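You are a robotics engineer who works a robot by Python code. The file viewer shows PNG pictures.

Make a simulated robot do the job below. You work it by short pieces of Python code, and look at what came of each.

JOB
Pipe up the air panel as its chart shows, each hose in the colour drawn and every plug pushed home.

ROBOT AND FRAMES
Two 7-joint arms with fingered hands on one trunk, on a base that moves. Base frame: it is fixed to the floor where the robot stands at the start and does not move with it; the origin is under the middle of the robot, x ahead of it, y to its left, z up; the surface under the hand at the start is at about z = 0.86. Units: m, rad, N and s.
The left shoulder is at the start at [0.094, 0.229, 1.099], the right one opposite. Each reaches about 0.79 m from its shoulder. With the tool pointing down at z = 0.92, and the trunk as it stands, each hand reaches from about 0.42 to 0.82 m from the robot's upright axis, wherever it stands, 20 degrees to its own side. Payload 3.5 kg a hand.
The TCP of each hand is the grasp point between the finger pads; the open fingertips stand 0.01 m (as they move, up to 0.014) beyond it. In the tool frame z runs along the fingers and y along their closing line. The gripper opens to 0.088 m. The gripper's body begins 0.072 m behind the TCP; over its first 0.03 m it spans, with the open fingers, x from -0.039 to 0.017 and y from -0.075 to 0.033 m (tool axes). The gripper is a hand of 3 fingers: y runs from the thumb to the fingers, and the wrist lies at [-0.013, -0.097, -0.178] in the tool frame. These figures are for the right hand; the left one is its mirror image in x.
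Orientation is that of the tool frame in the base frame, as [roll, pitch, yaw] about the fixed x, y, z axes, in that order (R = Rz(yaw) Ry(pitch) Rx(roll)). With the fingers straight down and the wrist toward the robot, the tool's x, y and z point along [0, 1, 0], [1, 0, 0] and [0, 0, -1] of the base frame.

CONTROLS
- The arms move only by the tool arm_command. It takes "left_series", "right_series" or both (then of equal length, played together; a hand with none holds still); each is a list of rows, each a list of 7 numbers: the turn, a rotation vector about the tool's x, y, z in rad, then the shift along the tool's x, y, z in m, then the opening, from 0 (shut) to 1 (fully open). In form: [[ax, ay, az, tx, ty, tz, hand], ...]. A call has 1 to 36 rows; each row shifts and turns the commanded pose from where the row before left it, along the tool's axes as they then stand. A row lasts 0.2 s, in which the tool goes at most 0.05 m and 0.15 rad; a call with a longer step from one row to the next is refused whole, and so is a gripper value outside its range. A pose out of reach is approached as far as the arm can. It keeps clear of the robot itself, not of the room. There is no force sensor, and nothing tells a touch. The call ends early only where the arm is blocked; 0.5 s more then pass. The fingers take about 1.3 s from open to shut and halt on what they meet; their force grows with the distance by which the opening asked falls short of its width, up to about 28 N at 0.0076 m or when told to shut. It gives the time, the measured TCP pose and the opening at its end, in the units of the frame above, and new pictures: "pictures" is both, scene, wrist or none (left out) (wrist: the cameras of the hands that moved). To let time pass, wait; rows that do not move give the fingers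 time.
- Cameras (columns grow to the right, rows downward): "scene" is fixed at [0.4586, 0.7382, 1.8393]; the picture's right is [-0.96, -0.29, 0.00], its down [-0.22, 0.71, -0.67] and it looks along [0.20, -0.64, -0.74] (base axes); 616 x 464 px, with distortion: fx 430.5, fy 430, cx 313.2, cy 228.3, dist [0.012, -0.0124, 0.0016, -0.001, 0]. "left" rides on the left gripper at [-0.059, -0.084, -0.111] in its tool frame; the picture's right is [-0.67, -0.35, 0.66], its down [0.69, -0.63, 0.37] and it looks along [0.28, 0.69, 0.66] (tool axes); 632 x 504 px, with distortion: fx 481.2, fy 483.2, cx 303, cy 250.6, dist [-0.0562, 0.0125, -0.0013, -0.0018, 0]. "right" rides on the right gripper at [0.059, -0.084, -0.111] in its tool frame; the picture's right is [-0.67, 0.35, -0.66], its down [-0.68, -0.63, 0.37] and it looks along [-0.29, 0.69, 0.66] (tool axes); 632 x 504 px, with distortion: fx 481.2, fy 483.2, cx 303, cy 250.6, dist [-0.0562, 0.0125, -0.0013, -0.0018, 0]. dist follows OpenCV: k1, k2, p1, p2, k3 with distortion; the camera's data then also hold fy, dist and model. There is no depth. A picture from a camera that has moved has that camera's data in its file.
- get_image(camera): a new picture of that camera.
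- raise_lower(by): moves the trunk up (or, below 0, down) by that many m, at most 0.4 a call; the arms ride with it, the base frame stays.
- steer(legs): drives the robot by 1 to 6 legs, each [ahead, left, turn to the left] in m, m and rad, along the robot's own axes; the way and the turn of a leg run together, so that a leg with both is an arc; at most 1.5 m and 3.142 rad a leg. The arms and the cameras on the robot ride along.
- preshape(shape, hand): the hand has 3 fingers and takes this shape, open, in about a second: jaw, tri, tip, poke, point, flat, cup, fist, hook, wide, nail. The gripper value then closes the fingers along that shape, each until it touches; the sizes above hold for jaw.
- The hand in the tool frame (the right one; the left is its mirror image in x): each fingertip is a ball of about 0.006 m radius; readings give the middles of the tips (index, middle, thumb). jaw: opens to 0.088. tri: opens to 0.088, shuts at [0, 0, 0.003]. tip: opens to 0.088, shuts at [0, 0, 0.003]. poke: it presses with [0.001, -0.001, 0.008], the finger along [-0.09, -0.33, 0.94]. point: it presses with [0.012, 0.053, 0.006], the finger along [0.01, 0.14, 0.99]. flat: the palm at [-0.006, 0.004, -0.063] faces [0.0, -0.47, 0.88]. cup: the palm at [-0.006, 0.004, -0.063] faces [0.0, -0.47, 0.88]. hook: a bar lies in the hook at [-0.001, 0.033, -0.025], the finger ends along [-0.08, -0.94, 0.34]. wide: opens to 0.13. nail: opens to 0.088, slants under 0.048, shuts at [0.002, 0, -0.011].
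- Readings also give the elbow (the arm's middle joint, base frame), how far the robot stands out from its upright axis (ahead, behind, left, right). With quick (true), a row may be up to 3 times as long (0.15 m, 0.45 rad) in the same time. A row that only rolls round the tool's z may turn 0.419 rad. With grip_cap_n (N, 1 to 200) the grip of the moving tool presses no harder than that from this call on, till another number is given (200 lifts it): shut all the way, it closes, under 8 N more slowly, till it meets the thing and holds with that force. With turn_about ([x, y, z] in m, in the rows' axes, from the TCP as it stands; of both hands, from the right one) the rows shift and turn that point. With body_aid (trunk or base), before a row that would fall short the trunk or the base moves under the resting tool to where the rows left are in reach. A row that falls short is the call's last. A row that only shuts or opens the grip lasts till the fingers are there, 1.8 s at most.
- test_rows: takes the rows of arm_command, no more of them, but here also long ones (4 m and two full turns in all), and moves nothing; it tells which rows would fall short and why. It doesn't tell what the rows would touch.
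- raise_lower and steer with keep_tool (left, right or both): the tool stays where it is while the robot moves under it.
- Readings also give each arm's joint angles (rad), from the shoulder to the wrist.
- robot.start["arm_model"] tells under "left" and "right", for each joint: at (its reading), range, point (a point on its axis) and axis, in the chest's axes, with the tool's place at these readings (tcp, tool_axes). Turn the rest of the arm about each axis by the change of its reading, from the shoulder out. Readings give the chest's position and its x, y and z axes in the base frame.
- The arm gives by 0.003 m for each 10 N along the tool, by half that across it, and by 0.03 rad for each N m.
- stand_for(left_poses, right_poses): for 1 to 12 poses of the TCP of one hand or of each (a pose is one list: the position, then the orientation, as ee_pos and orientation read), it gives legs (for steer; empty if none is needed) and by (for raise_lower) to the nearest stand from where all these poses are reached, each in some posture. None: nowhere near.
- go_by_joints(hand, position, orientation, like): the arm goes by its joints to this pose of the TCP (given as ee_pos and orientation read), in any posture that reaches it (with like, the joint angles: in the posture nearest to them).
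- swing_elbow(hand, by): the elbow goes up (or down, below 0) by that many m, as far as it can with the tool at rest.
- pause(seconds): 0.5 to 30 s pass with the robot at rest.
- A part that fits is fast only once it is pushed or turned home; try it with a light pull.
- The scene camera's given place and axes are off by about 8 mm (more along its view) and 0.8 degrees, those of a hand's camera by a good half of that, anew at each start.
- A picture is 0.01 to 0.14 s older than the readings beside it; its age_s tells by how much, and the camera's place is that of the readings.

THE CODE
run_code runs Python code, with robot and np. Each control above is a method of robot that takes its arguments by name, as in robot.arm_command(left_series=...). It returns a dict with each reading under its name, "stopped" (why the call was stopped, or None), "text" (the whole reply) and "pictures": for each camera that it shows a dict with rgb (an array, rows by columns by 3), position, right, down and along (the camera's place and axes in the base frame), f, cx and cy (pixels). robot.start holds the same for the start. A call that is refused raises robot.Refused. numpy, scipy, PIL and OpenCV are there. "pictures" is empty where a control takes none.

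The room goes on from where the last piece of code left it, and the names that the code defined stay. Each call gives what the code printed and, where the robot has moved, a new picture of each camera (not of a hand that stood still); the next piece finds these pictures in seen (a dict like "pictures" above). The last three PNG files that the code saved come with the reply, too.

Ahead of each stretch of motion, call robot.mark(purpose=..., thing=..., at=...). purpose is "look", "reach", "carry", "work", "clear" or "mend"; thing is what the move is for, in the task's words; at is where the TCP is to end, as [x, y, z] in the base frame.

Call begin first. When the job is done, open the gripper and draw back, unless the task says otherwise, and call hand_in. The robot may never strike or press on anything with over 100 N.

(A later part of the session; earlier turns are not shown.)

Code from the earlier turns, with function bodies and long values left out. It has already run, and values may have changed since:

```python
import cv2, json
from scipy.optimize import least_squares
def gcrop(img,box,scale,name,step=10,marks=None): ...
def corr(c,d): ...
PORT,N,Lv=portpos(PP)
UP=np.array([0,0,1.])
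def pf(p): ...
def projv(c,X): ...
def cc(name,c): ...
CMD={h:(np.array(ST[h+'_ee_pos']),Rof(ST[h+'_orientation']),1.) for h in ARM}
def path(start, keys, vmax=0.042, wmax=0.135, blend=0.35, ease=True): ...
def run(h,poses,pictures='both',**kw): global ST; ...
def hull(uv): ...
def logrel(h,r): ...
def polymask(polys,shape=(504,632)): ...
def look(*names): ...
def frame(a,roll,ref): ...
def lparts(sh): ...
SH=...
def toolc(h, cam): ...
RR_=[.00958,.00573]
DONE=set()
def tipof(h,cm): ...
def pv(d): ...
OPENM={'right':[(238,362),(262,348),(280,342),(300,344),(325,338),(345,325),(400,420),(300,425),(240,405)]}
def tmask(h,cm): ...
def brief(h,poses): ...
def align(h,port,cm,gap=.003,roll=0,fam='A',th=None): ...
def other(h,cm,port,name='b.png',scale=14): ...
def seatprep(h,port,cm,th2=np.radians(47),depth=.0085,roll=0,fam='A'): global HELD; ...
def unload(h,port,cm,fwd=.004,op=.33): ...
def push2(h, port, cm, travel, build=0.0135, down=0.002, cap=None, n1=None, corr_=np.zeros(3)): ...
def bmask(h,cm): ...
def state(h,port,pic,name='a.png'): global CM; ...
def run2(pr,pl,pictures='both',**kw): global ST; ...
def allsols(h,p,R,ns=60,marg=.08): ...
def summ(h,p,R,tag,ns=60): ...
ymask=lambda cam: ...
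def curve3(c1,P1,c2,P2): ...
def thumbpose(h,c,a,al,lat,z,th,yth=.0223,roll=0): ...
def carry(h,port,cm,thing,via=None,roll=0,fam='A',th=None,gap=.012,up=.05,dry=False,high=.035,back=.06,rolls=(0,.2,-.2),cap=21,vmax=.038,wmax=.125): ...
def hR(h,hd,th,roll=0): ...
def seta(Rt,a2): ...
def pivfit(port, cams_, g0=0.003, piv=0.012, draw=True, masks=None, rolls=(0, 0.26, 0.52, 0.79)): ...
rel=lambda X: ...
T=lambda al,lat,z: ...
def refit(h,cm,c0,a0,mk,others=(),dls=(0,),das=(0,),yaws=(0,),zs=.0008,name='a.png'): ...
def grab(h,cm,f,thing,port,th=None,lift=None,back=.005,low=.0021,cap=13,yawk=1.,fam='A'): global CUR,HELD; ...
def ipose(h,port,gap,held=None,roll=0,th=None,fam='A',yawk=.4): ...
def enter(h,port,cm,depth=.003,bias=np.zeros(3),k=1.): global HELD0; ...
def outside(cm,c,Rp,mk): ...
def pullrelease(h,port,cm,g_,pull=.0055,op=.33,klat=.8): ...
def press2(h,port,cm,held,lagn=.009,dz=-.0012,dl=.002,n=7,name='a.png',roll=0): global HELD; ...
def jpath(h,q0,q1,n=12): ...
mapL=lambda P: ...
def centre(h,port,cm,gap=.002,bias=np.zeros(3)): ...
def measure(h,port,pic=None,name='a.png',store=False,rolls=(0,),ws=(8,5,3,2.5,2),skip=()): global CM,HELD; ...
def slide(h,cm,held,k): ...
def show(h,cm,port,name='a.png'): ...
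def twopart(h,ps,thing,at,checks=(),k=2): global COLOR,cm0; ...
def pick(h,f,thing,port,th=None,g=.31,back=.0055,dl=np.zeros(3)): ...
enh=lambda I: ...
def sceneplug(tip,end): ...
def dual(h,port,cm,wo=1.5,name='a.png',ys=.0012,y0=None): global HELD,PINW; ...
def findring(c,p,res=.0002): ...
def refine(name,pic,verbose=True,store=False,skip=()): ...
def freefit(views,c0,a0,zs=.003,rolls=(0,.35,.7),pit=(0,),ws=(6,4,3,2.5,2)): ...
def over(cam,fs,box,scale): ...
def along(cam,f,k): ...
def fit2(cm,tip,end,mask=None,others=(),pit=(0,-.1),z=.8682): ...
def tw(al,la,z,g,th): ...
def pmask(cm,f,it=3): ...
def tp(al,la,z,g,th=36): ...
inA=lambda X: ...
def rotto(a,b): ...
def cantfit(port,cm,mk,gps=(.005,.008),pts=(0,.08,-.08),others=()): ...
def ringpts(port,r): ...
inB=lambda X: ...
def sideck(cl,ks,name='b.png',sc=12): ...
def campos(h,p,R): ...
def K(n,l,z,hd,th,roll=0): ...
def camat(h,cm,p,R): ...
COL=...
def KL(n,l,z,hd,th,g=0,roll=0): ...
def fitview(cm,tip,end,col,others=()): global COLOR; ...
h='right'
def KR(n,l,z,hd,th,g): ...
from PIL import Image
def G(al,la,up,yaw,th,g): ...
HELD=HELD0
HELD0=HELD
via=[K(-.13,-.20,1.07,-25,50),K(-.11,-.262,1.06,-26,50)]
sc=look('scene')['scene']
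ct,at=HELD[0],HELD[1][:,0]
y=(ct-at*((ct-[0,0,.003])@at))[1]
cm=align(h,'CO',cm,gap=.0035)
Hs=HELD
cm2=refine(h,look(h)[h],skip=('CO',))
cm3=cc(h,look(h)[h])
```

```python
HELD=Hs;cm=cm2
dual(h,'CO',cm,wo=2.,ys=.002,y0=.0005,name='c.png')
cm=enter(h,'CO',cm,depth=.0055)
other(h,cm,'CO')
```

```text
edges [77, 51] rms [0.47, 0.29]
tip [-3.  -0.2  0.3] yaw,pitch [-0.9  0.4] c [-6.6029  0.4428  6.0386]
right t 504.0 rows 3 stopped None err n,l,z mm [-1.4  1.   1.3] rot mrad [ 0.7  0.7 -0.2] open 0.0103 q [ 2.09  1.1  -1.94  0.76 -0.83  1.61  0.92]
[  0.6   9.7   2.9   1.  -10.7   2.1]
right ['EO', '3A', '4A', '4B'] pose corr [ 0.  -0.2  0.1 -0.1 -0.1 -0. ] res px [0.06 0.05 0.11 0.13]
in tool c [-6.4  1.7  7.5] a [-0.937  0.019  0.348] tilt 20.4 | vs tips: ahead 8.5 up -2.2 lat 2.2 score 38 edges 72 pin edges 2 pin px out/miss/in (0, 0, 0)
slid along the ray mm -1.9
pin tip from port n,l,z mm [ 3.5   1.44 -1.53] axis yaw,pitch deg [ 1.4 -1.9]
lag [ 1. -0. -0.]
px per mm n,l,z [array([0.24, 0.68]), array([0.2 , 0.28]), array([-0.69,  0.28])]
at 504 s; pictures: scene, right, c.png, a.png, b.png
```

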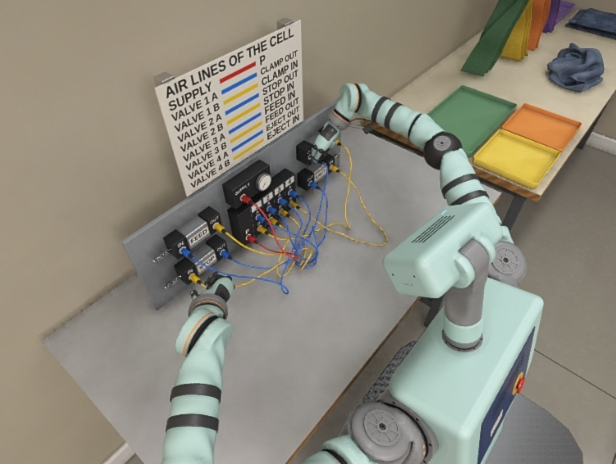

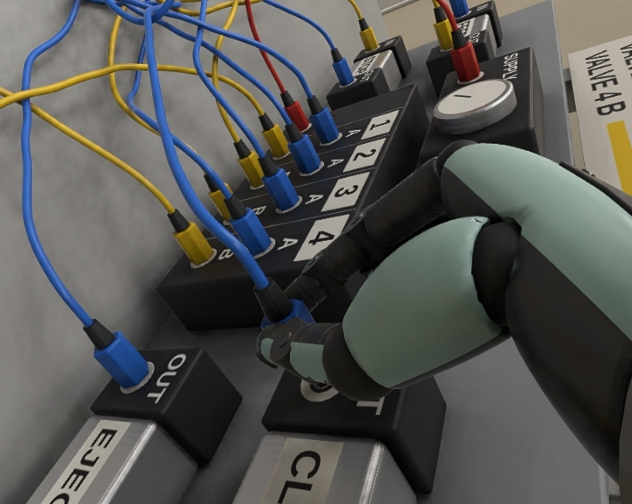

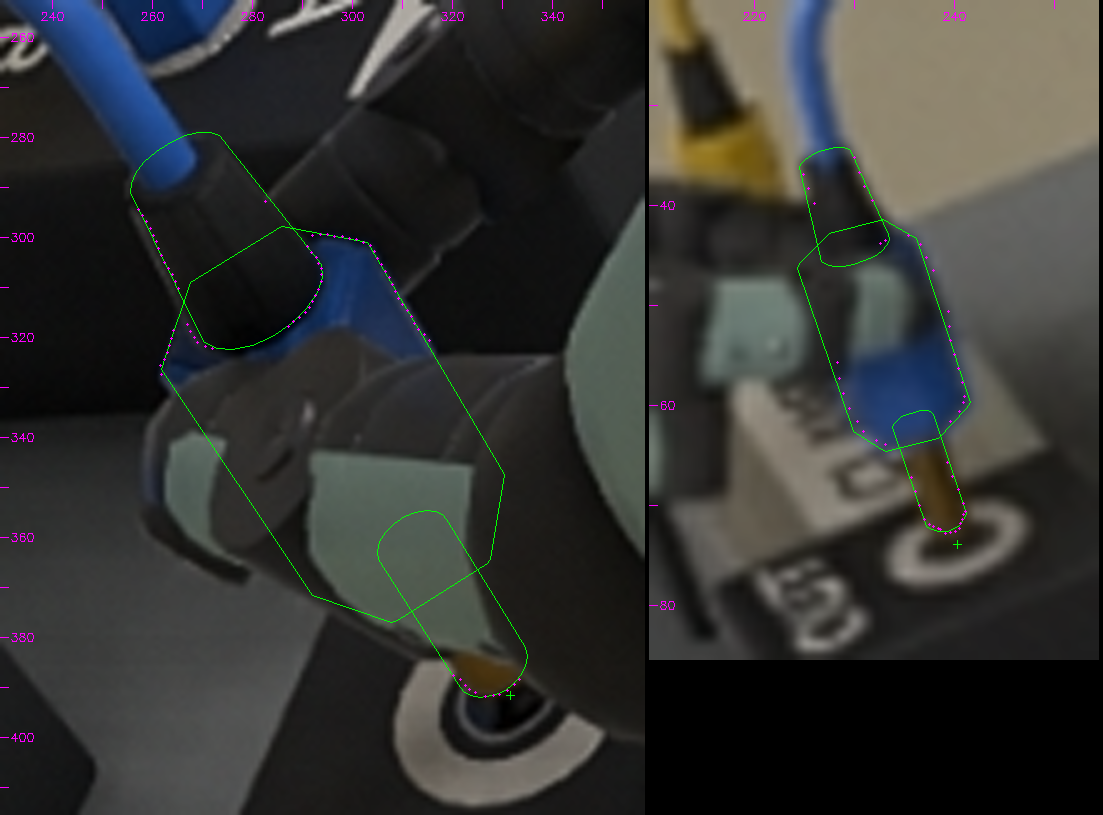

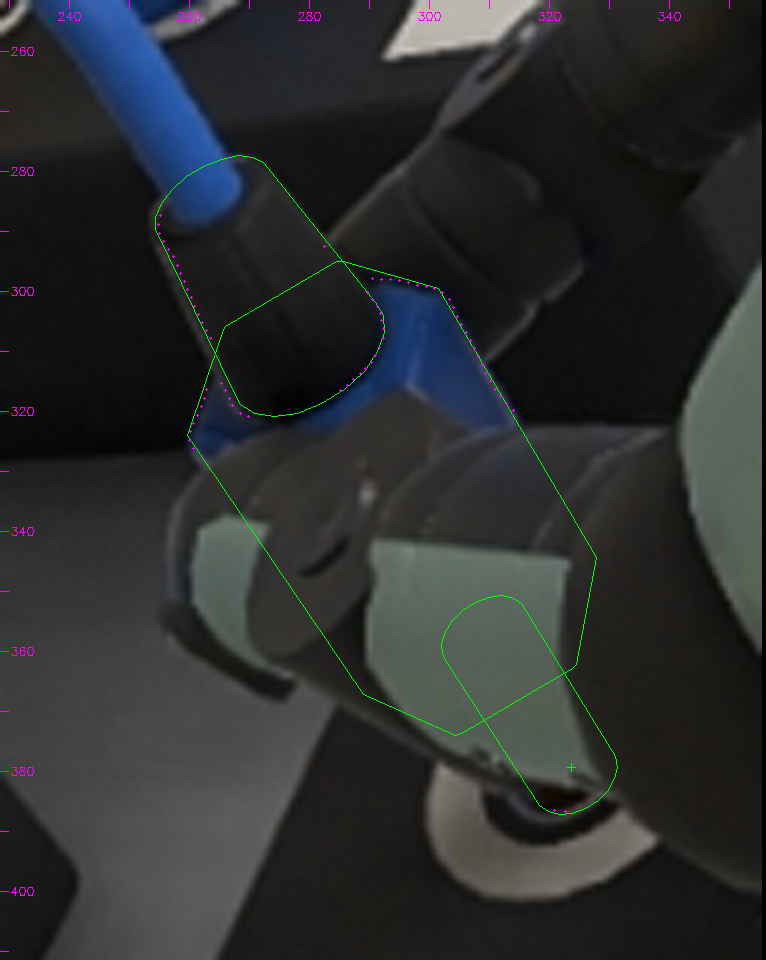

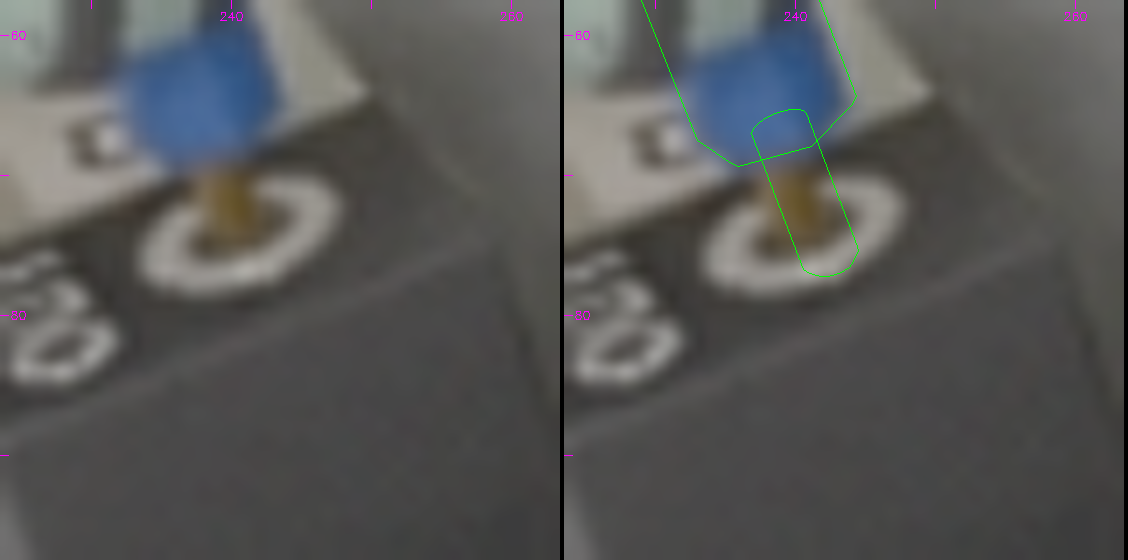

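```python
HELD=HELD0
dual(h,'CO',cm,wo=2.,ys=.002,y0=.0005,name='c.png')
cm=seatprep(h,'CO',cm,np.radians(45),depth=.0085)
other(h,cm,'CO')
```

```text
edges [56, 49] rms [0.87, 0.39]
tip [ 2.7 -5.7 -0.6] yaw,pitch [-9.7 -0.7] c [-5.1729 -1.172   5.6569]
right t 506.6 rows 9 stopped None err n,l,z mm [ 0.1  0.1 -1.2] rot mrad [ 6.7  6.4 -6. ] open 0.0103 q [ 2.05  1.43 -1.8   1.34 -0.74  0.87  1.02]
[  0.6   9.7   2.9   1.  -10.7   2.1]
right ['CO', 'EO', '3A', '4B'] pose corr [ 0.3  0.7 -0.   0.1  0.2  0.3] res px [0.04 0.14 0.14 0.11]
in tool c [-3.  -0.7  7.4] a [-0.715  0.022  0.699] tilt 44.3 | vs tips: ahead 6.1 up -0.9 lat -0.2 score 16 edges 67 pin edges 0 pin px out/miss/in (0, 40, 0)
slid along the ray mm 2.8
pin tip from port n,l,z mm [ 9.69  1.33 -1.35] axis yaw,pitch deg [1.2 0.4]
lag [0.1 0.  0.6]
px per mm n,l,z [array([0.24, 0.68]), array([0.2 , 0.28]), array([-0.69,  0.28])]
at 507 s; pictures: scene, right, c.png, a.png, b.png
```

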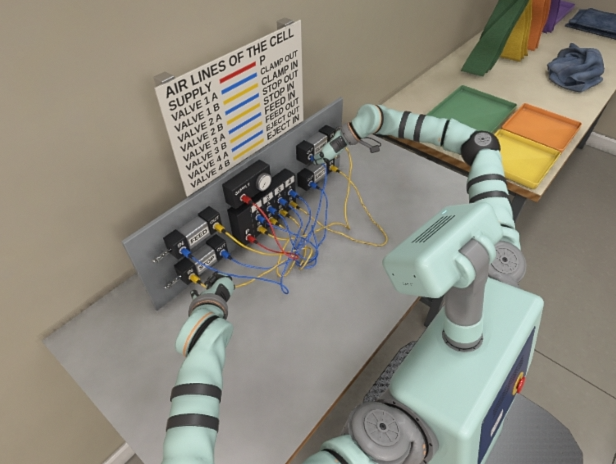

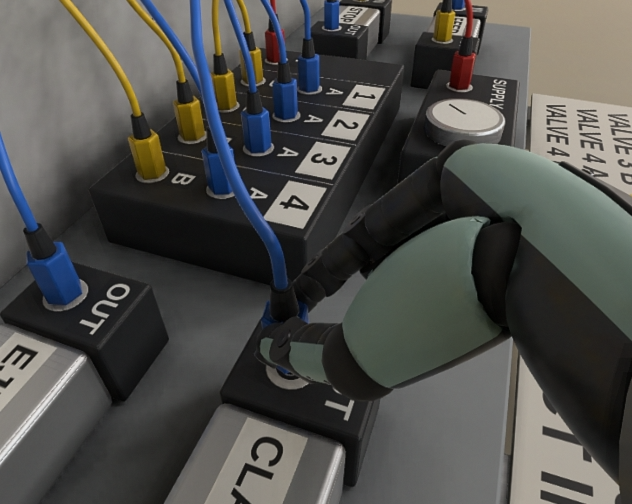

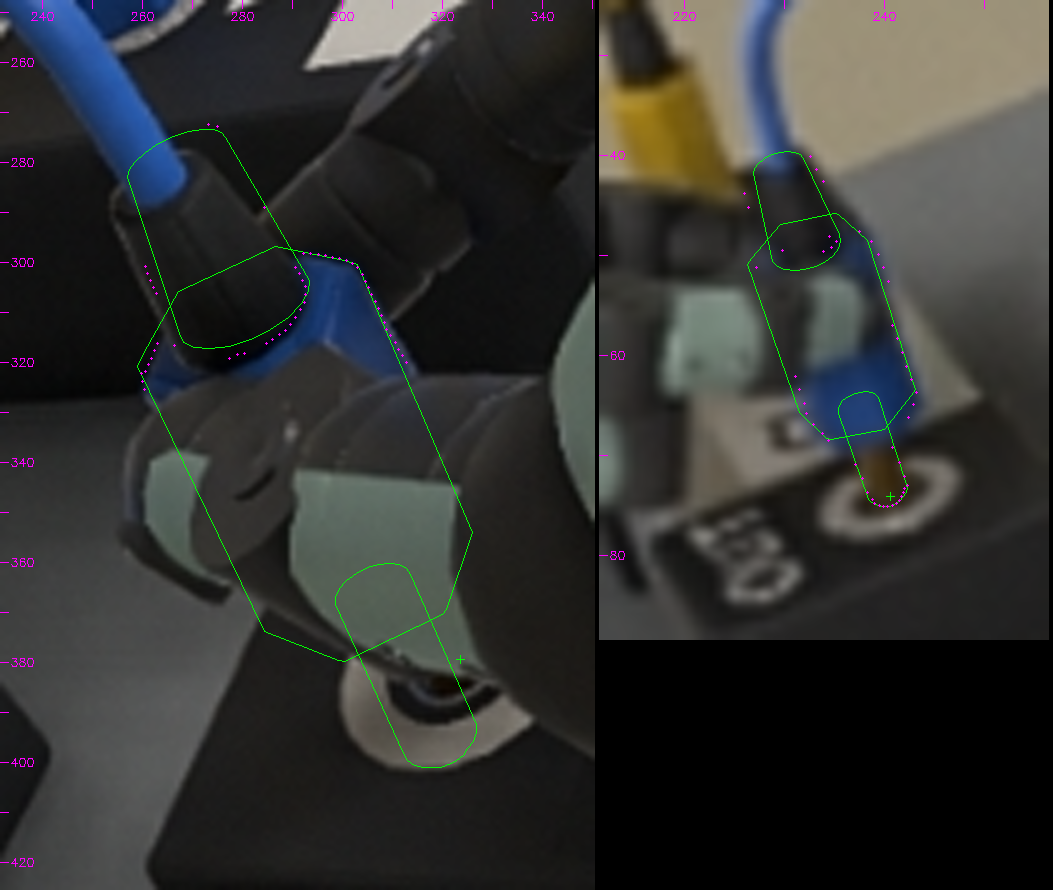

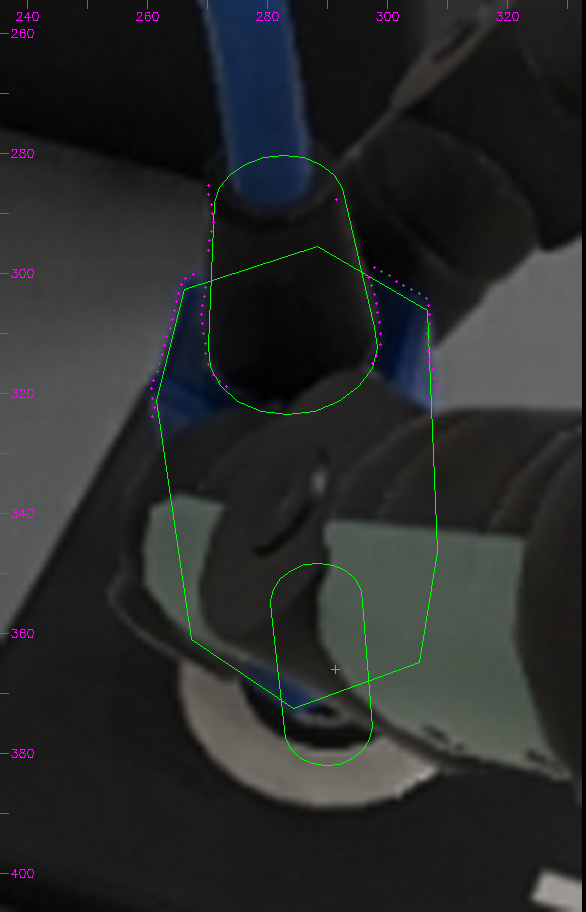

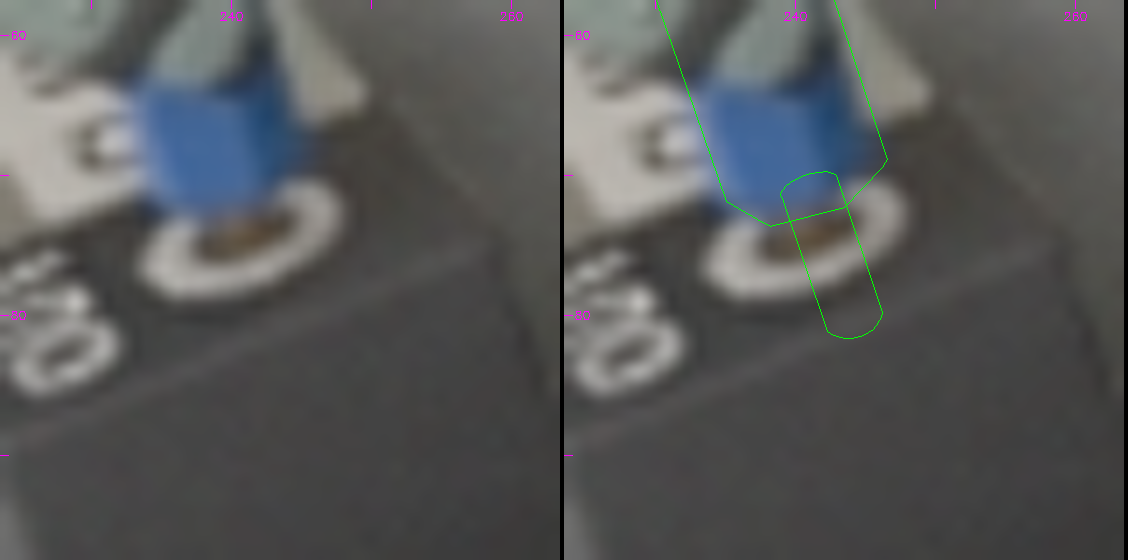

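```python
YFIX=-.001
cl=refine('left',look('left')['left'])
fp=pivfit('CO',[cm],g0=.0065,piv=.006,masks=[tmask(h,cm)])
p,R=toolc(h,cm);print('tips',pv(p+R@[0,0,.0033]-PORT['CO']))
cm,_=measure(h,'CO',None,rolls=(0,))
dual(h,'CO',cm,ys=.002,name='c.png')
```

```text
left no ports
CO gap mm 7.5 score 38 centre [-19.5  -0.6  -0.7] yaw,pitch [1.3 1.5]
tips [-24.2   0.1  -0. ]
right ['CO', 'EO', '3A', '4B'] pose corr [0.3 0.7 0.  0.  0.1 0.3] res px [0.03 0.13 0.15 0.11]
in tool c [-3.  -0.7  7.4] a [-0.716  0.021  0.698] tilt 44.3 | vs tips: ahead 6.1 up -0.9 lat -0.2 score 16 edges 67 pin edges 0 pin px out/miss/in (0, 41, 0)
slid along the ray mm -0.3
pin tip from port n,l,z mm [ 7.15 -0.3  -0.58] axis yaw,pitch deg [1.1 0.4]
edges [72, 30] rms [0.44, 0.37]
tip [ 8.4 -0.2  0.6] yaw,pitch [-0.7  3.3] c [-3.6373  0.061   8.1223]
at 507 s; pictures: a.png, c.png
```

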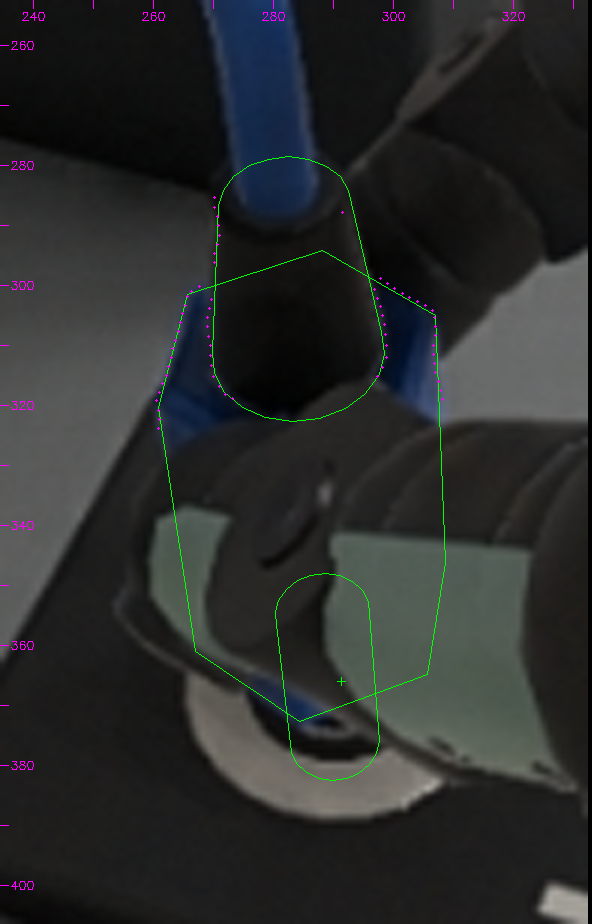

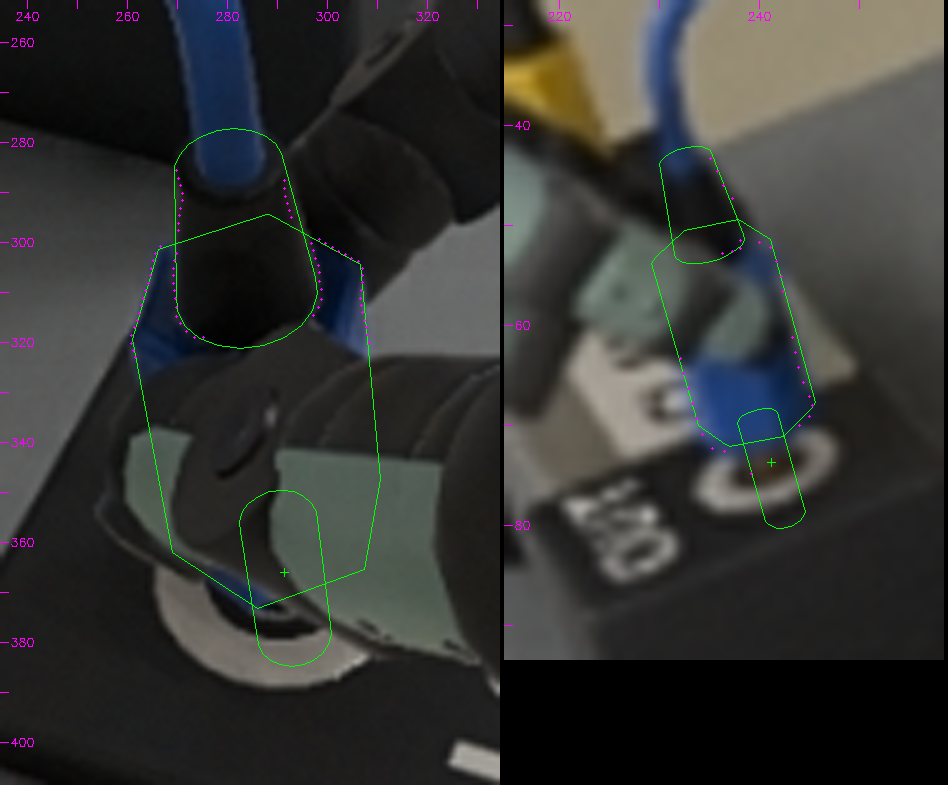

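```python
p,R=toolc(h,cm);cw=PORT['CO']-N*(.012+.0066)-.0003*UP;Rw=R@HELD[1]
HELD0=(R.T@(cw-p),R.T@frame(N,np.arctan2(Rw[2,1],Rw[:,1]@Lv),UP));print(HELD0[0]*1e3)
robot.mark(purpose='work',thing='push the plug home in port CLAMP OUT',at=list(p+.007*N))
cm,g=press2(h,'CO',cm,HELD0,lagn=.012,dl=.0015,dz=-.0012,n=6)
other(h,cm,'CO')
```

```text
[-3.8107 -0.0647  7.4354]
to go 6.1 lat [-0.   0.   0.3]
right t 508.0 rows 6 stopped None err n,l,z mm [-7.5  0.3  3.6] rot mrad [-5.   4.6 -3.4] open 0.0102 q [ 2.02  1.37 -1.78  1.24 -0.73  0.92  0.97]
[ 2.   9.9  2.7  3.9 -9.3  1. ]
right ['3B', 'EO', '3A', '4B'] pose corr [ 0.1 -0.5 -0.1  0.7 -0.   0.3] res px [0.12 0.01 0.08 0.07]
lag [ 8.  -0.7 -2.9] tips from face [-14.2  -0.7   2. ]
gap mm 0.7 score 50 [-12.7  -0.1  -0.3]
CO gap mm 1.0 score 51 centre [-13.   -0.4  -0.1] yaw,pitch [1.3 0.4]
px per mm n,l,z [array([0.24, 0.68]), array([0.2 , 0.28]), array([-0.69,  0.28])]
at 508 s; pictures: scene, right, a.png, b.png
```

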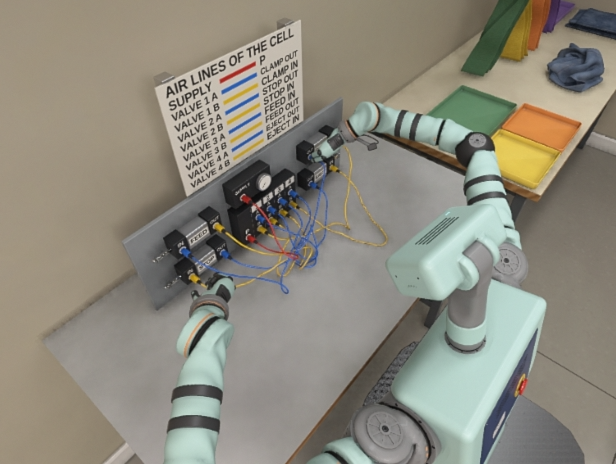

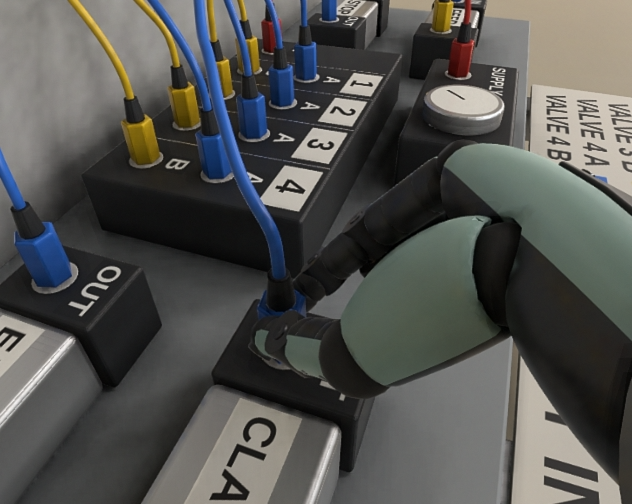

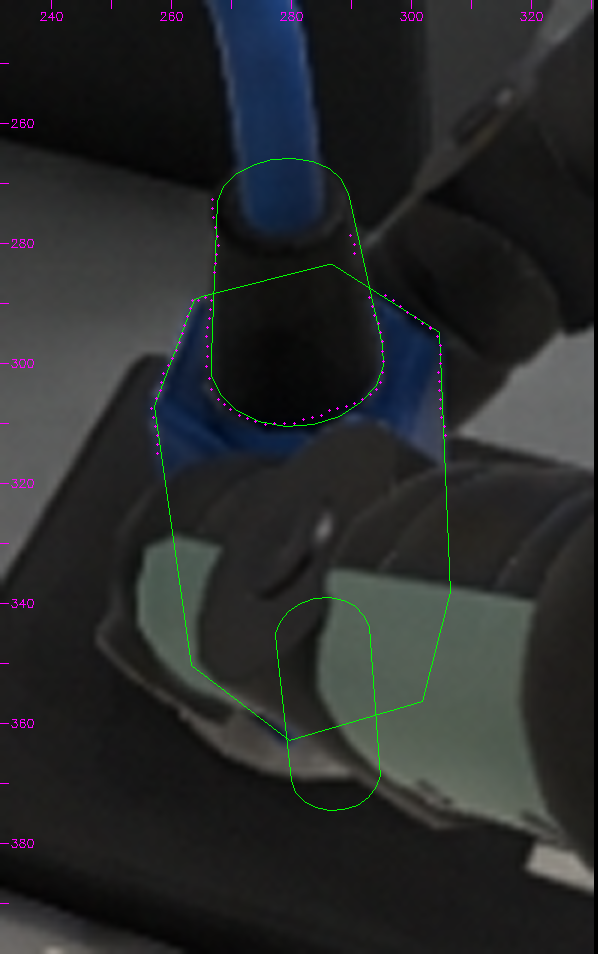

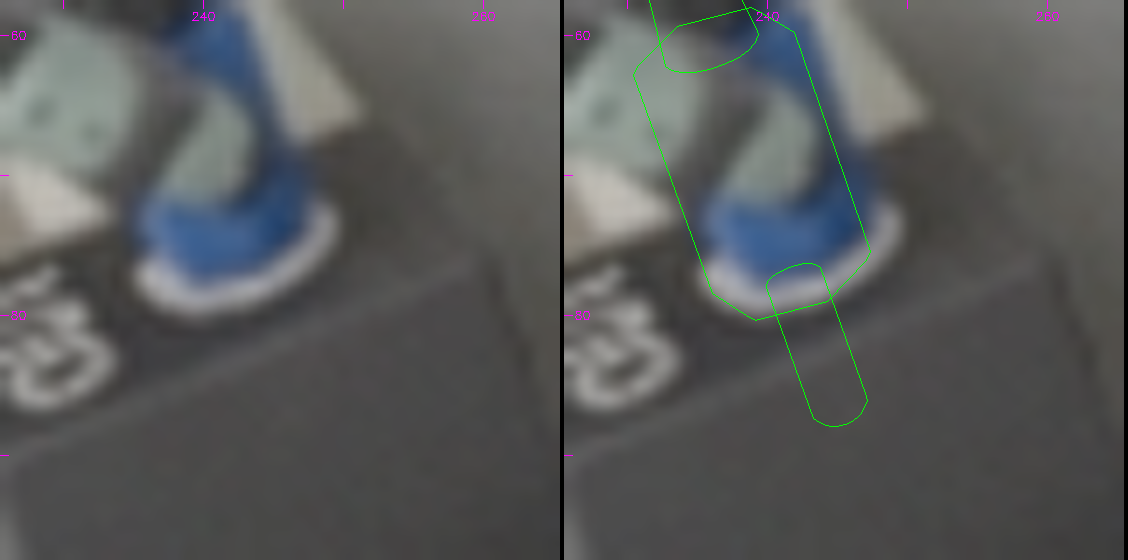

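```python
cm,g=pullrelease(h,'CO',cm,g)
YFIX=None
cl=refine('left',look('left')['left']);sideck(cl,['CO','CI','EO','1A'],'c.png')
pivfit('CO',[cm],g0=.001,masks=[polymask([OPENM[h]])]);print(len(DONE),DONE)
```

```text
right t 509.0 rows 3 stopped None err n,l,z mm [ 1.9  1.2 -0.3] rot mrad [-0.2  0.6 -0.5] open 0.0101 q [ 2.04  1.41 -1.78  1.31 -0.74  0.89  1.  ]
[  1.    9.6   2.8   2.5 -10.2   1.4]
pull lag [-2.9 -0.2  0.4]
gap mm 0.6 score 30 [-12.6  -0.2  -0.4]
right t 511.2 rows 1 stopped None err n,l,z mm [ 1.1 -0.8 -0.1] rot mrad [ 1.2 -0.4  0.9] open 0.0292 q [ 2.04  1.41 -1.79  1.32 -0.74  0.88  1.01]
[  0.8  20.6   3.   -1.1 -20.5   3.1]
gap mm 0.7 score 65 [-12.7  -0.3  -0.5]
left no ports
CO gap mm 1.4 score 74 centre [-13.4  -0.7  -0.4] yaw,pitch [1.5 1. ]
18 {'EI', 'FO', '3B', '2B', 'EO', '1A', '3A', 'P', 'CO', 'SO', '2A', 'S', 'FI', 'CI', '4A', '1B', '4B', 'SI'}
at 511 s; pictures: scene, right, a.png, c.png
```

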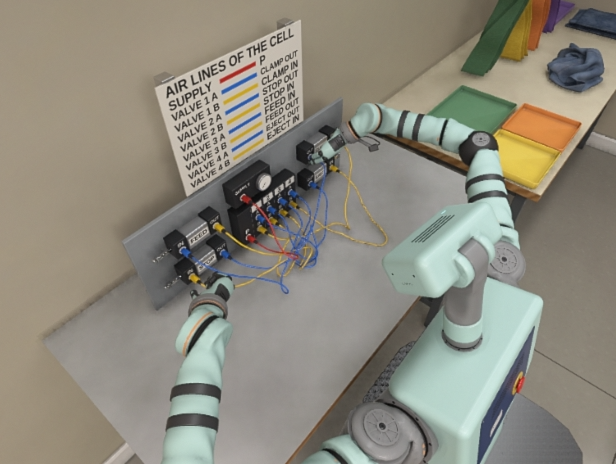

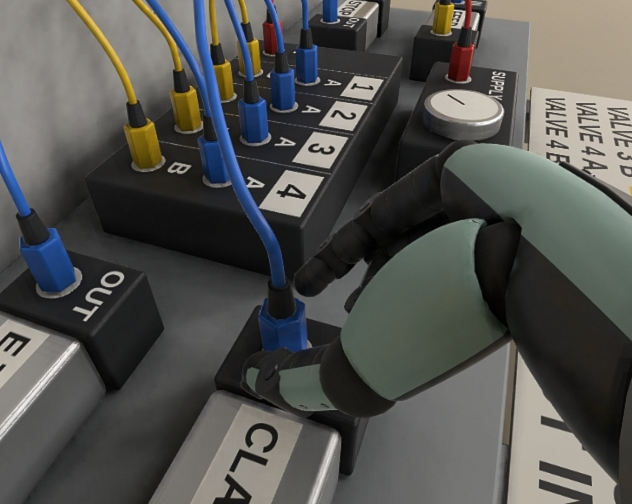

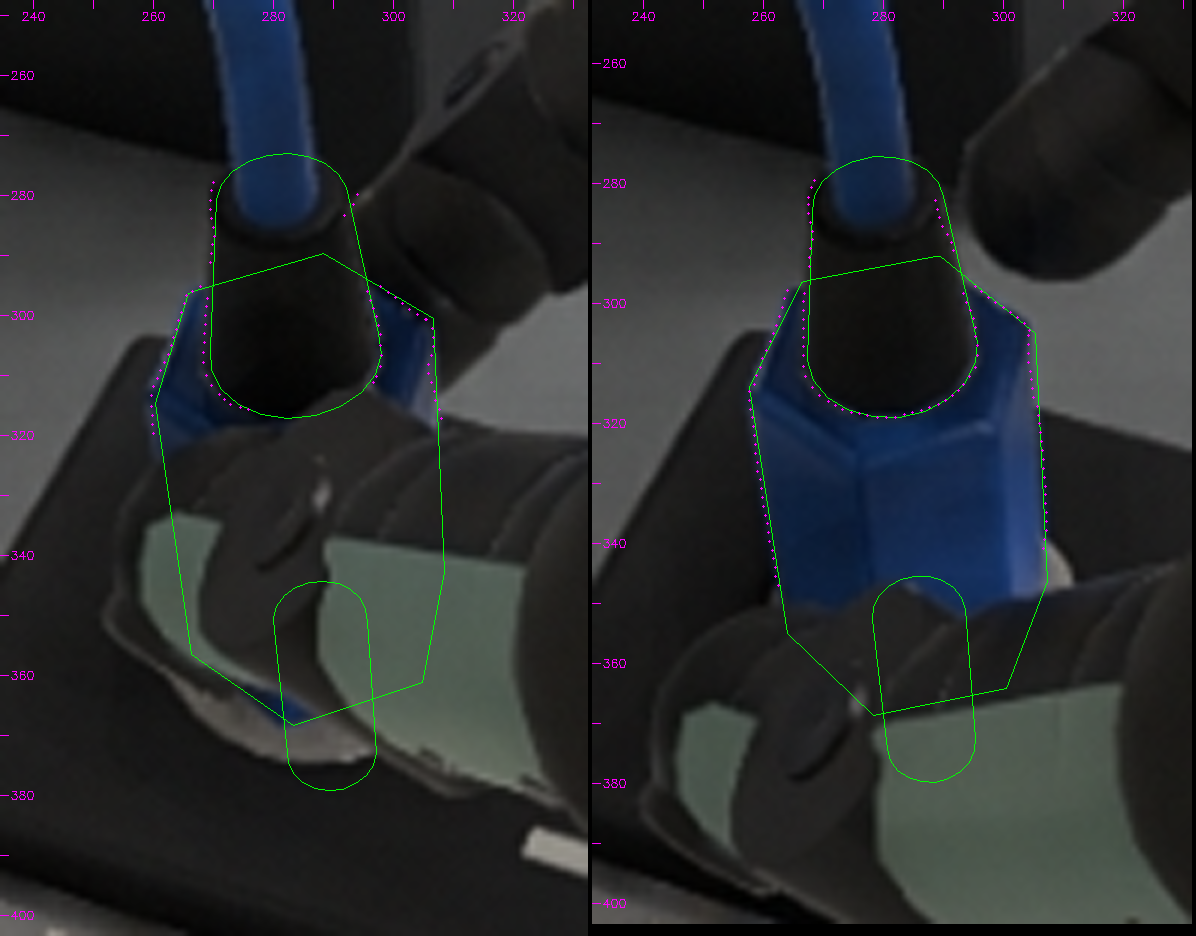

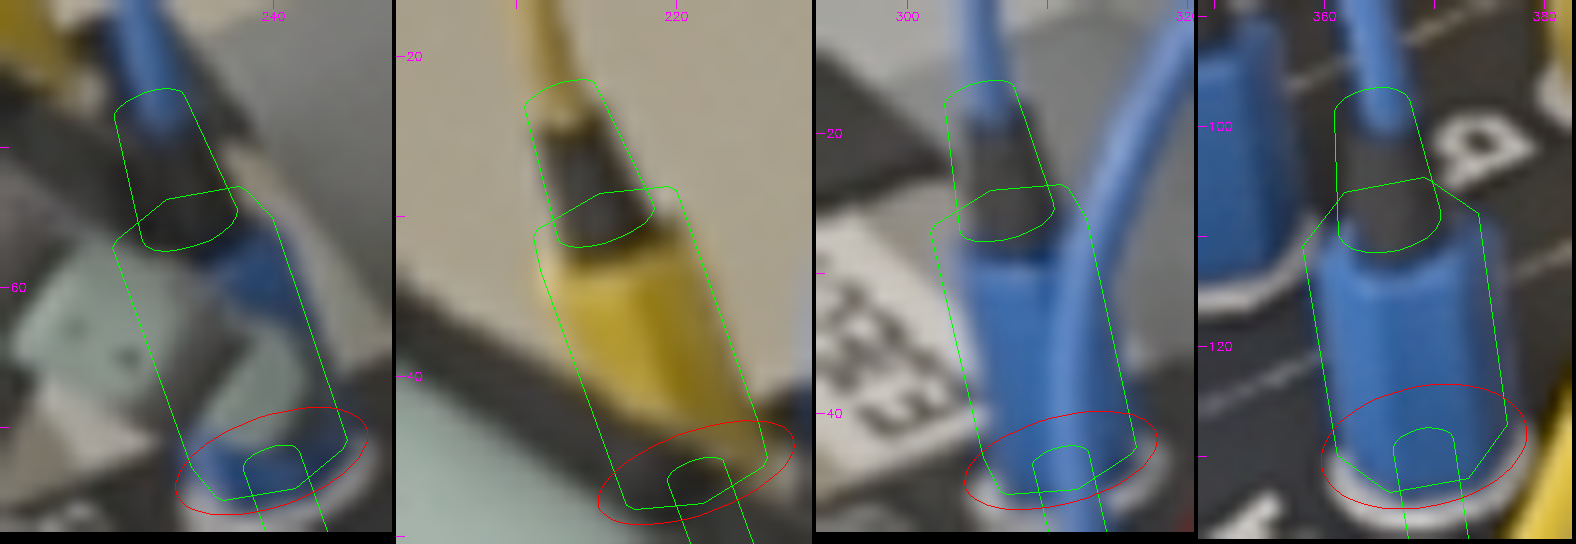

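```python
keys=[KR(-.04,-.184,1.07,0,45,.35),KR(-.10,-.215,1.12,0,52,.7),KR(-.17,-.34,1.12,0,60,1.)]
ps=path(CMD[h],keys,vmax=.036,wmax=.12,blend=.5);t=brief(h,ps);print(len(ps),t)
if 'every row' in t:
    robot.mark(purpose='clear',thing='air panel',at=list(ps[-1][0]))
    r=run(h,ps,pictures='both');logrel(h,r)
    cr=refine(h,r['pictures'][h]);Image.fromarray(cr['rgb']).resize((1264,1008)).save('a.png')
    cl=refine('left',look('left')['left']);Image.fromarray(cl['rgb']).resize((1264,1008)).save('b.png')
```

```text
9 every row is in reach
right t 513.6 rows 9 stopped None err n,l,z mm [ 0.2 -0.7 -0.2] rot mrad [2.3 5.2 6.3] open 0.0765 q [ 2.21  2.06 -1.8   1.58 -0.78  1.13  0.64]
right no ports
left no ports
at 515 s; pictures: scene, right, a.png, b.png
```

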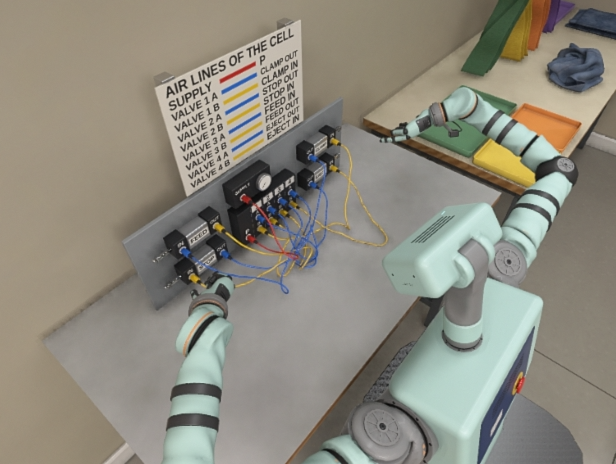

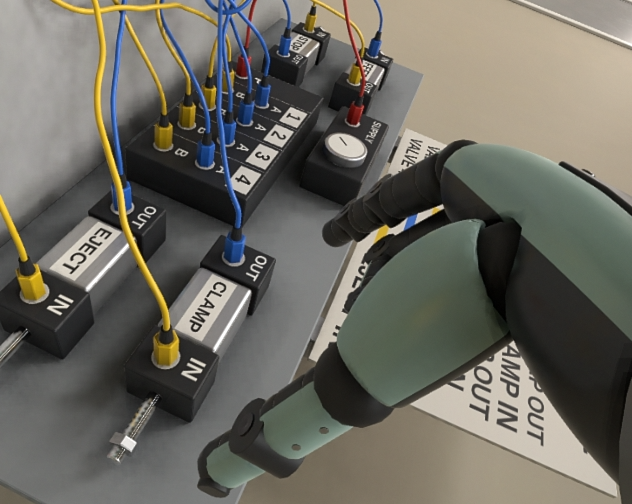

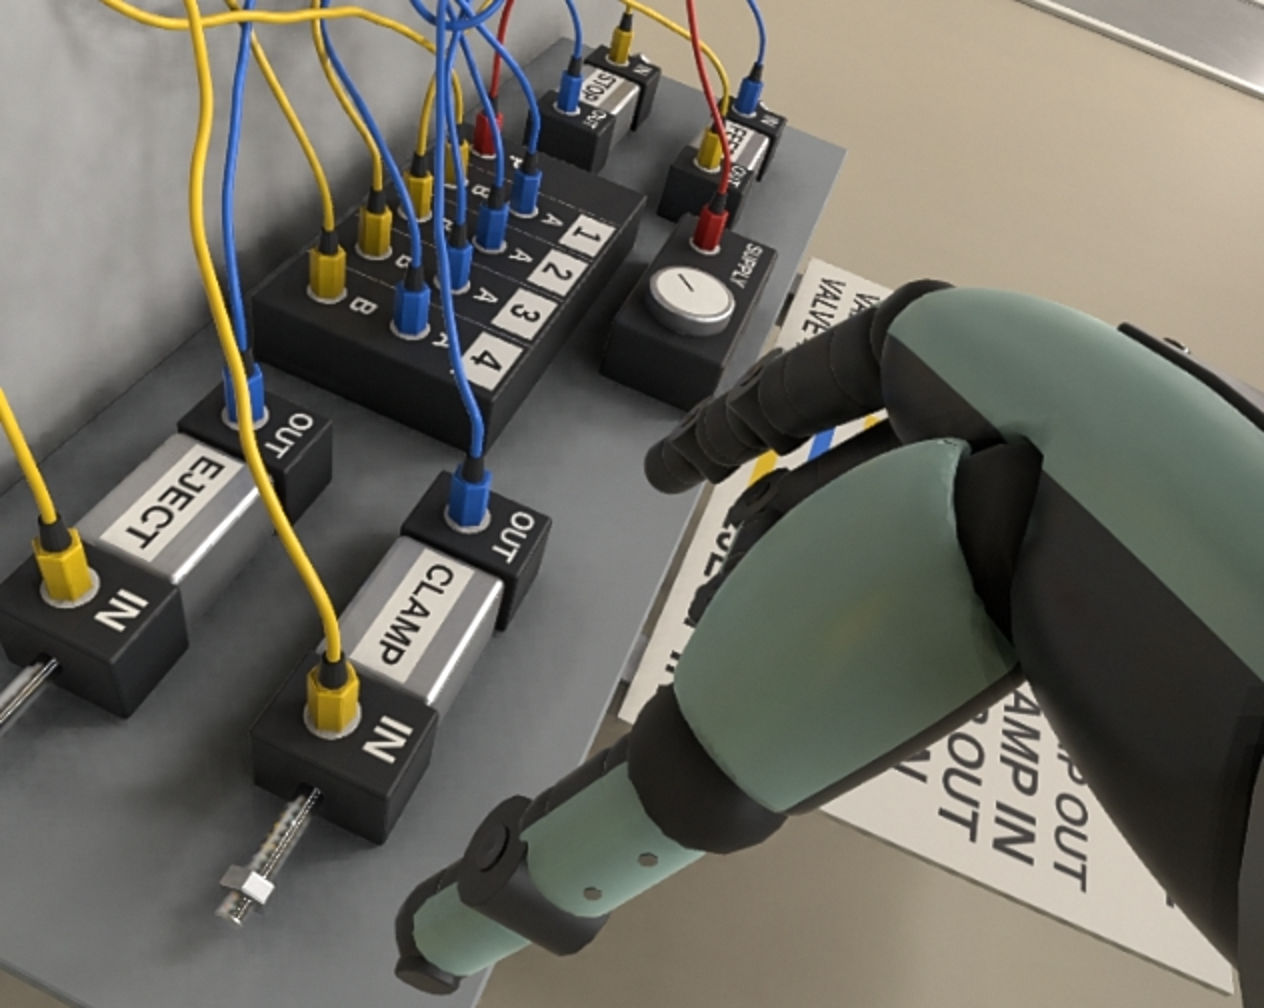

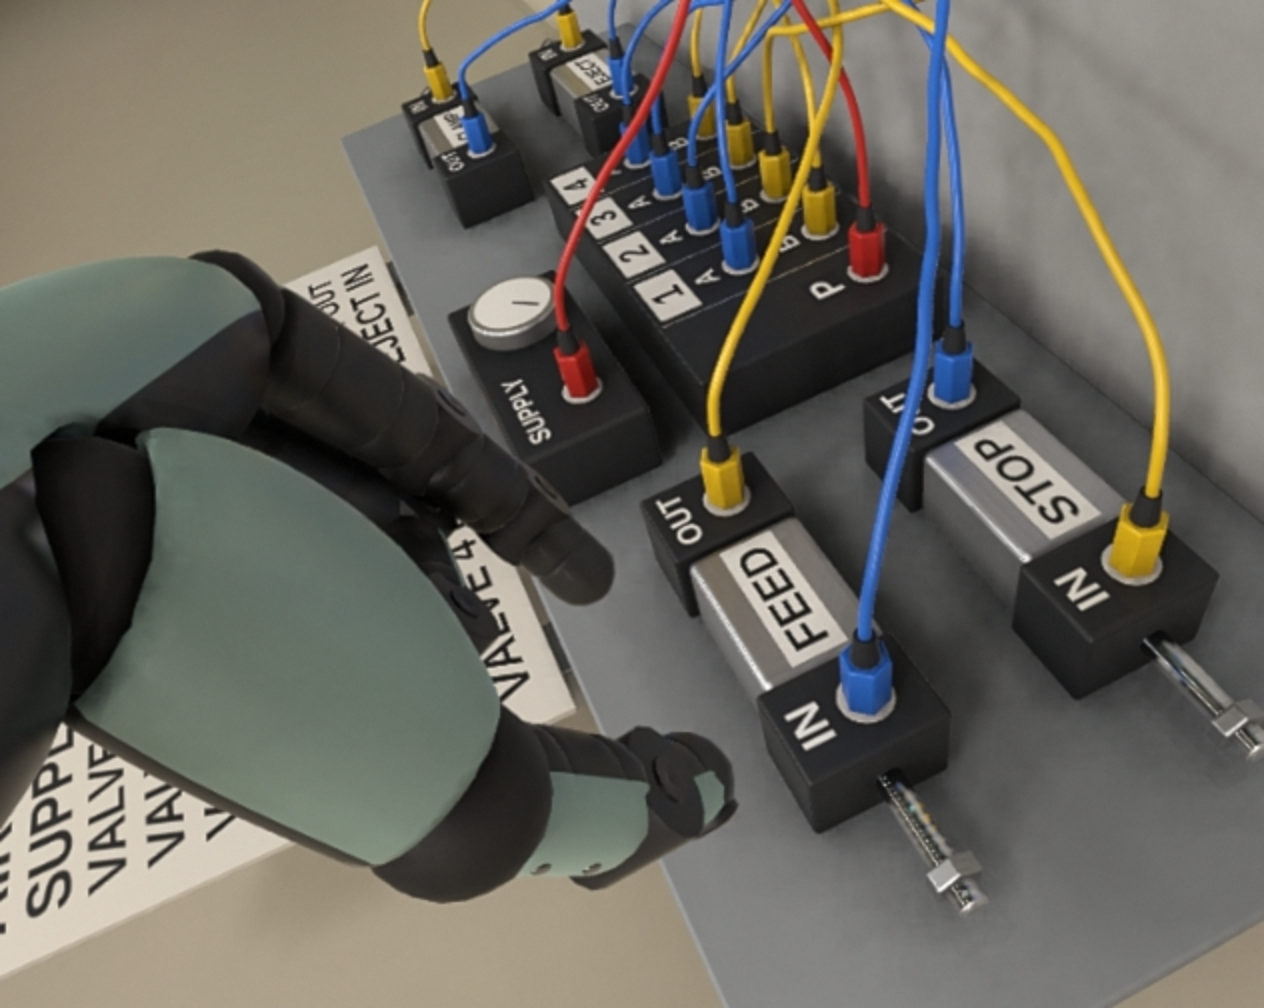

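```python
from scipy.ndimage import map_coordinates
def avgpic(n_,k=4):
    ps_=[look(n_)[n_] for _ in range(k)];p0=dict(ps_[0]);p0['rgb']=np.mean([q_['rgb'].astype(float) for q_ in ps_],0).round().astype(np.uint8);return cc(n_,p0)
def ringcal(c):
    gimg=c['rgb'].astype(float).min(2)
    for w in (3.,2.,1.5):
        X=[];Nn=[];U=[]
        for k in PORT:
            if k not in DONE: continue
            d=c['position']-PORT[k];ph0=np.arctan2(d[2],d@Lv)
            for ph in ph0+np.linspace(-1.5,1.5,25):
                e=np.cos(ph)*Lv+np.sin(ph)*UP;tg=-np.sin(ph)*Lv+np.cos(ph)*UP;x=PORT[k]+RR_[0]*e
                u,u2,u3=projv(c,np.array([x,x+1e-4*tg,x+1e-4*e]))
                if not(6<u[0]<626 and 6<u[1]<498): continue
                t_=(u2-u)/np.linalg.norm(u2-u);n_=np.array([t_[1],-t_[0]]);n_*=np.sign(n_@(u3-u))
                s=np.arange(-w-1,w+1.01,.1);v=map_coordinates(gimg,[u[1]+s*n_[1],u[0]+s*n_[0]],order=3)
                gr=-(v[10:]-v[:-10]);i=np.argmax(gr)
                if gr[i]>30 and 0<i<len(gr)-1: X.append(x);Nn.append(n_);U.append(u+s[i+5]*n_)
        X,Nn,U=map(np.array,(X,Nn,U))
        s=least_squares(lambda d:np.r_[((projv(corr(c,d),X)-U)*Nn).sum(1)/.3,d[:3]/.001,d[3:]/.003],np.zeros(6),x_scale=.001,loss='soft_l1',f_scale=1)
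        c=corr(c,s.x)
    print('ring pts',len(X),'median res px %.2f'%(np.median(abs(s.fun[:-6]))*.3));return c
CL=ringcal(avgpic('left'));CR=ringcal(avgpic('right'))
print(COL)
ims={}
for k in ['S','P','1A','1B','2A','2B','3A','3B','4A','4B','FO','FI','SO','SI','CO','CI','EO','EI']:
    COLOR=COL.get(k,'blue');l_=pf(PORT[k])[1]
    cs=[CL] if l_>.15 else [CR] if l_<-.15 else [CL,CR]
    if k in('CO','FO'): cs=[CL,CR]
    try: ims[k]=pivfit(k,cs,g0=.001)
    except Exception as e: print(k,e)
```

```text
ring pts 404 median res px 0.09
ring pts 409 median res px 0.10
{'FI': 'blue', 'FO': 'yellow', 'SI': 'yellow', 'SO': 'blue', '1B': 'yellow', '2B': 'yellow', '3B': 'yellow', '4B': 'yellow', '2A': 'blue', '3A': 'blue', '4A': 'blue', '1A': 'blue', 'EO': 'blue', 'EI': 'yellow', 'CO': 'blue', 'CI': 'yellow', 'P': 'red', 'S': 'red'}
S gap mm 1.4 score 61 centre [-13.4   0.   -0.2] yaw,pitch [-0.1  0.5]
P gap mm 1.1 score 57 centre [-13.1  -0.3   0.2] yaw,pitch [ 0.6 -0.4]
1A gap mm 1.8 score 61 centre [-13.8   0.2  -0.1] yaw,pitch [-0.5  0.2]
1B gap mm 2.5 score 33 centre [-14.5   0.8  -0. ] yaw,pitch [-1.6  0.1]
2A gap mm 1.4 score 59 centre [-13.4  -0.1  -0.1] yaw,pitch [0.3 0.3]
2B gap mm 2.0 score 45 centre [-14.   -0.3   0.2] yaw,pitch [ 0.6 -0.3]
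3A gap mm 1.4 score 51 centre [-13.4  -0.1  -0.1] yaw,pitch [0.2 0.3]
3B gap mm 1.7 score 42 centre [-13.7   0.1   0.2] yaw,pitch [-0.1 -0.3]
4A gap mm 1.3 score 43 centre [-13.3   0.   -0.2] yaw,pitch [-0.   0.4]
4B gap mm 1.9 score 37 centre [-13.9  -0.4   0.2] yaw,pitch [ 0.9 -0.4]
FO gap mm 1.8 score 60 centre [-13.8   0.1  -0.2] yaw,pitch [-0.1  0.5]
FI gap mm 1.8 score 50 centre [-13.8   0.4  -0.3] yaw,pitch [-0.8  0.6]
SO gap mm 0.9 score 48 centre [-12.9   0.   -0.3] yaw,pitch [-0.1  0.6]
SI gap mm 0.8 score 48 centre [-12.8  -0.   -0.1] yaw,pitch [0.1 0.4]
CO gap mm 1.6 score 75 centre [-13.6  -0.4  -0.6] yaw,pitch [0.9 1.2]
CI gap mm 0.9 score 43 centre [-12.9  -0.2  -0.2] yaw,pitch [0.3 0.4]
EO gap mm 0.9 score 39 centre [-12.9   0.4   0.2] yaw,pitch [-1.  -0.4]
EI gap mm 0.5 score 49 centre [-12.5   0.1  -0.4] yaw,pitch [-0.3  0.9]
at 520 s; pictures: none, as the robot has not moved
```

```python
def strip(c,ks,sz=300):
    out=[];c2=(255*(c['rgb']/255.)**.75).astype(np.uint8)
    for k in ks:
        u0=projv(c,PORT[k]);u1=projv(c,PORT[k]-.024*N);d=u0-u1;L_=np.linalg.norm(d);d/=L_;n_=np.array([d[1],-d[0]]);sc_=L_/170
        A_=np.array([[n_[0]*sc_,d[0]*sc_,0],[n_[1]*sc_,d[1]*sc_,0]]);A_[:,2]=u0-A_[:,:2]@[sz/2,330]
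        im=cv2.warpAffine(c2,A_,(sz,440),flags=cv2.INTER_CUBIC|cv2.WARP_INVERSE_MAP);Ai=cv2.invertAffineTransform(A_)
        Rp=ims[k][1][1];Rp0=frame(N,np.arctan2(Rp[2,1],Rp[:,1]@Lv),UP)
        for X in lparts(SH)[:1]:
            H=hull(projv(c,PORT[k]-N*.012+X@Rp0.T));cv2.polylines(im,[(H@Ai[:,:2].T+Ai[:,2]).astype(np.int32)],True,(0,255,0),1)
        cv2.putText(im,k,(5,25),0,.9,(255,0,255),2);out.append(im)
    return np.hstack(out)
Image.fromarray(np.vstack([strip(CL,['FI','FO','SI','SO','S']),strip(CL,['P','1A','1B','2A','2B'])])).save('a.png')
Image.fromarray(np.vstack([strip(CR,['CI','CO','EI','EO','4A']),strip(CR,['4B','3A','3B','2A','2B'])])).save('b.png')
print(RR_)
```

```text
[0.00958, 0.00573]
at 520 s; pictures: a.png, b.png
```

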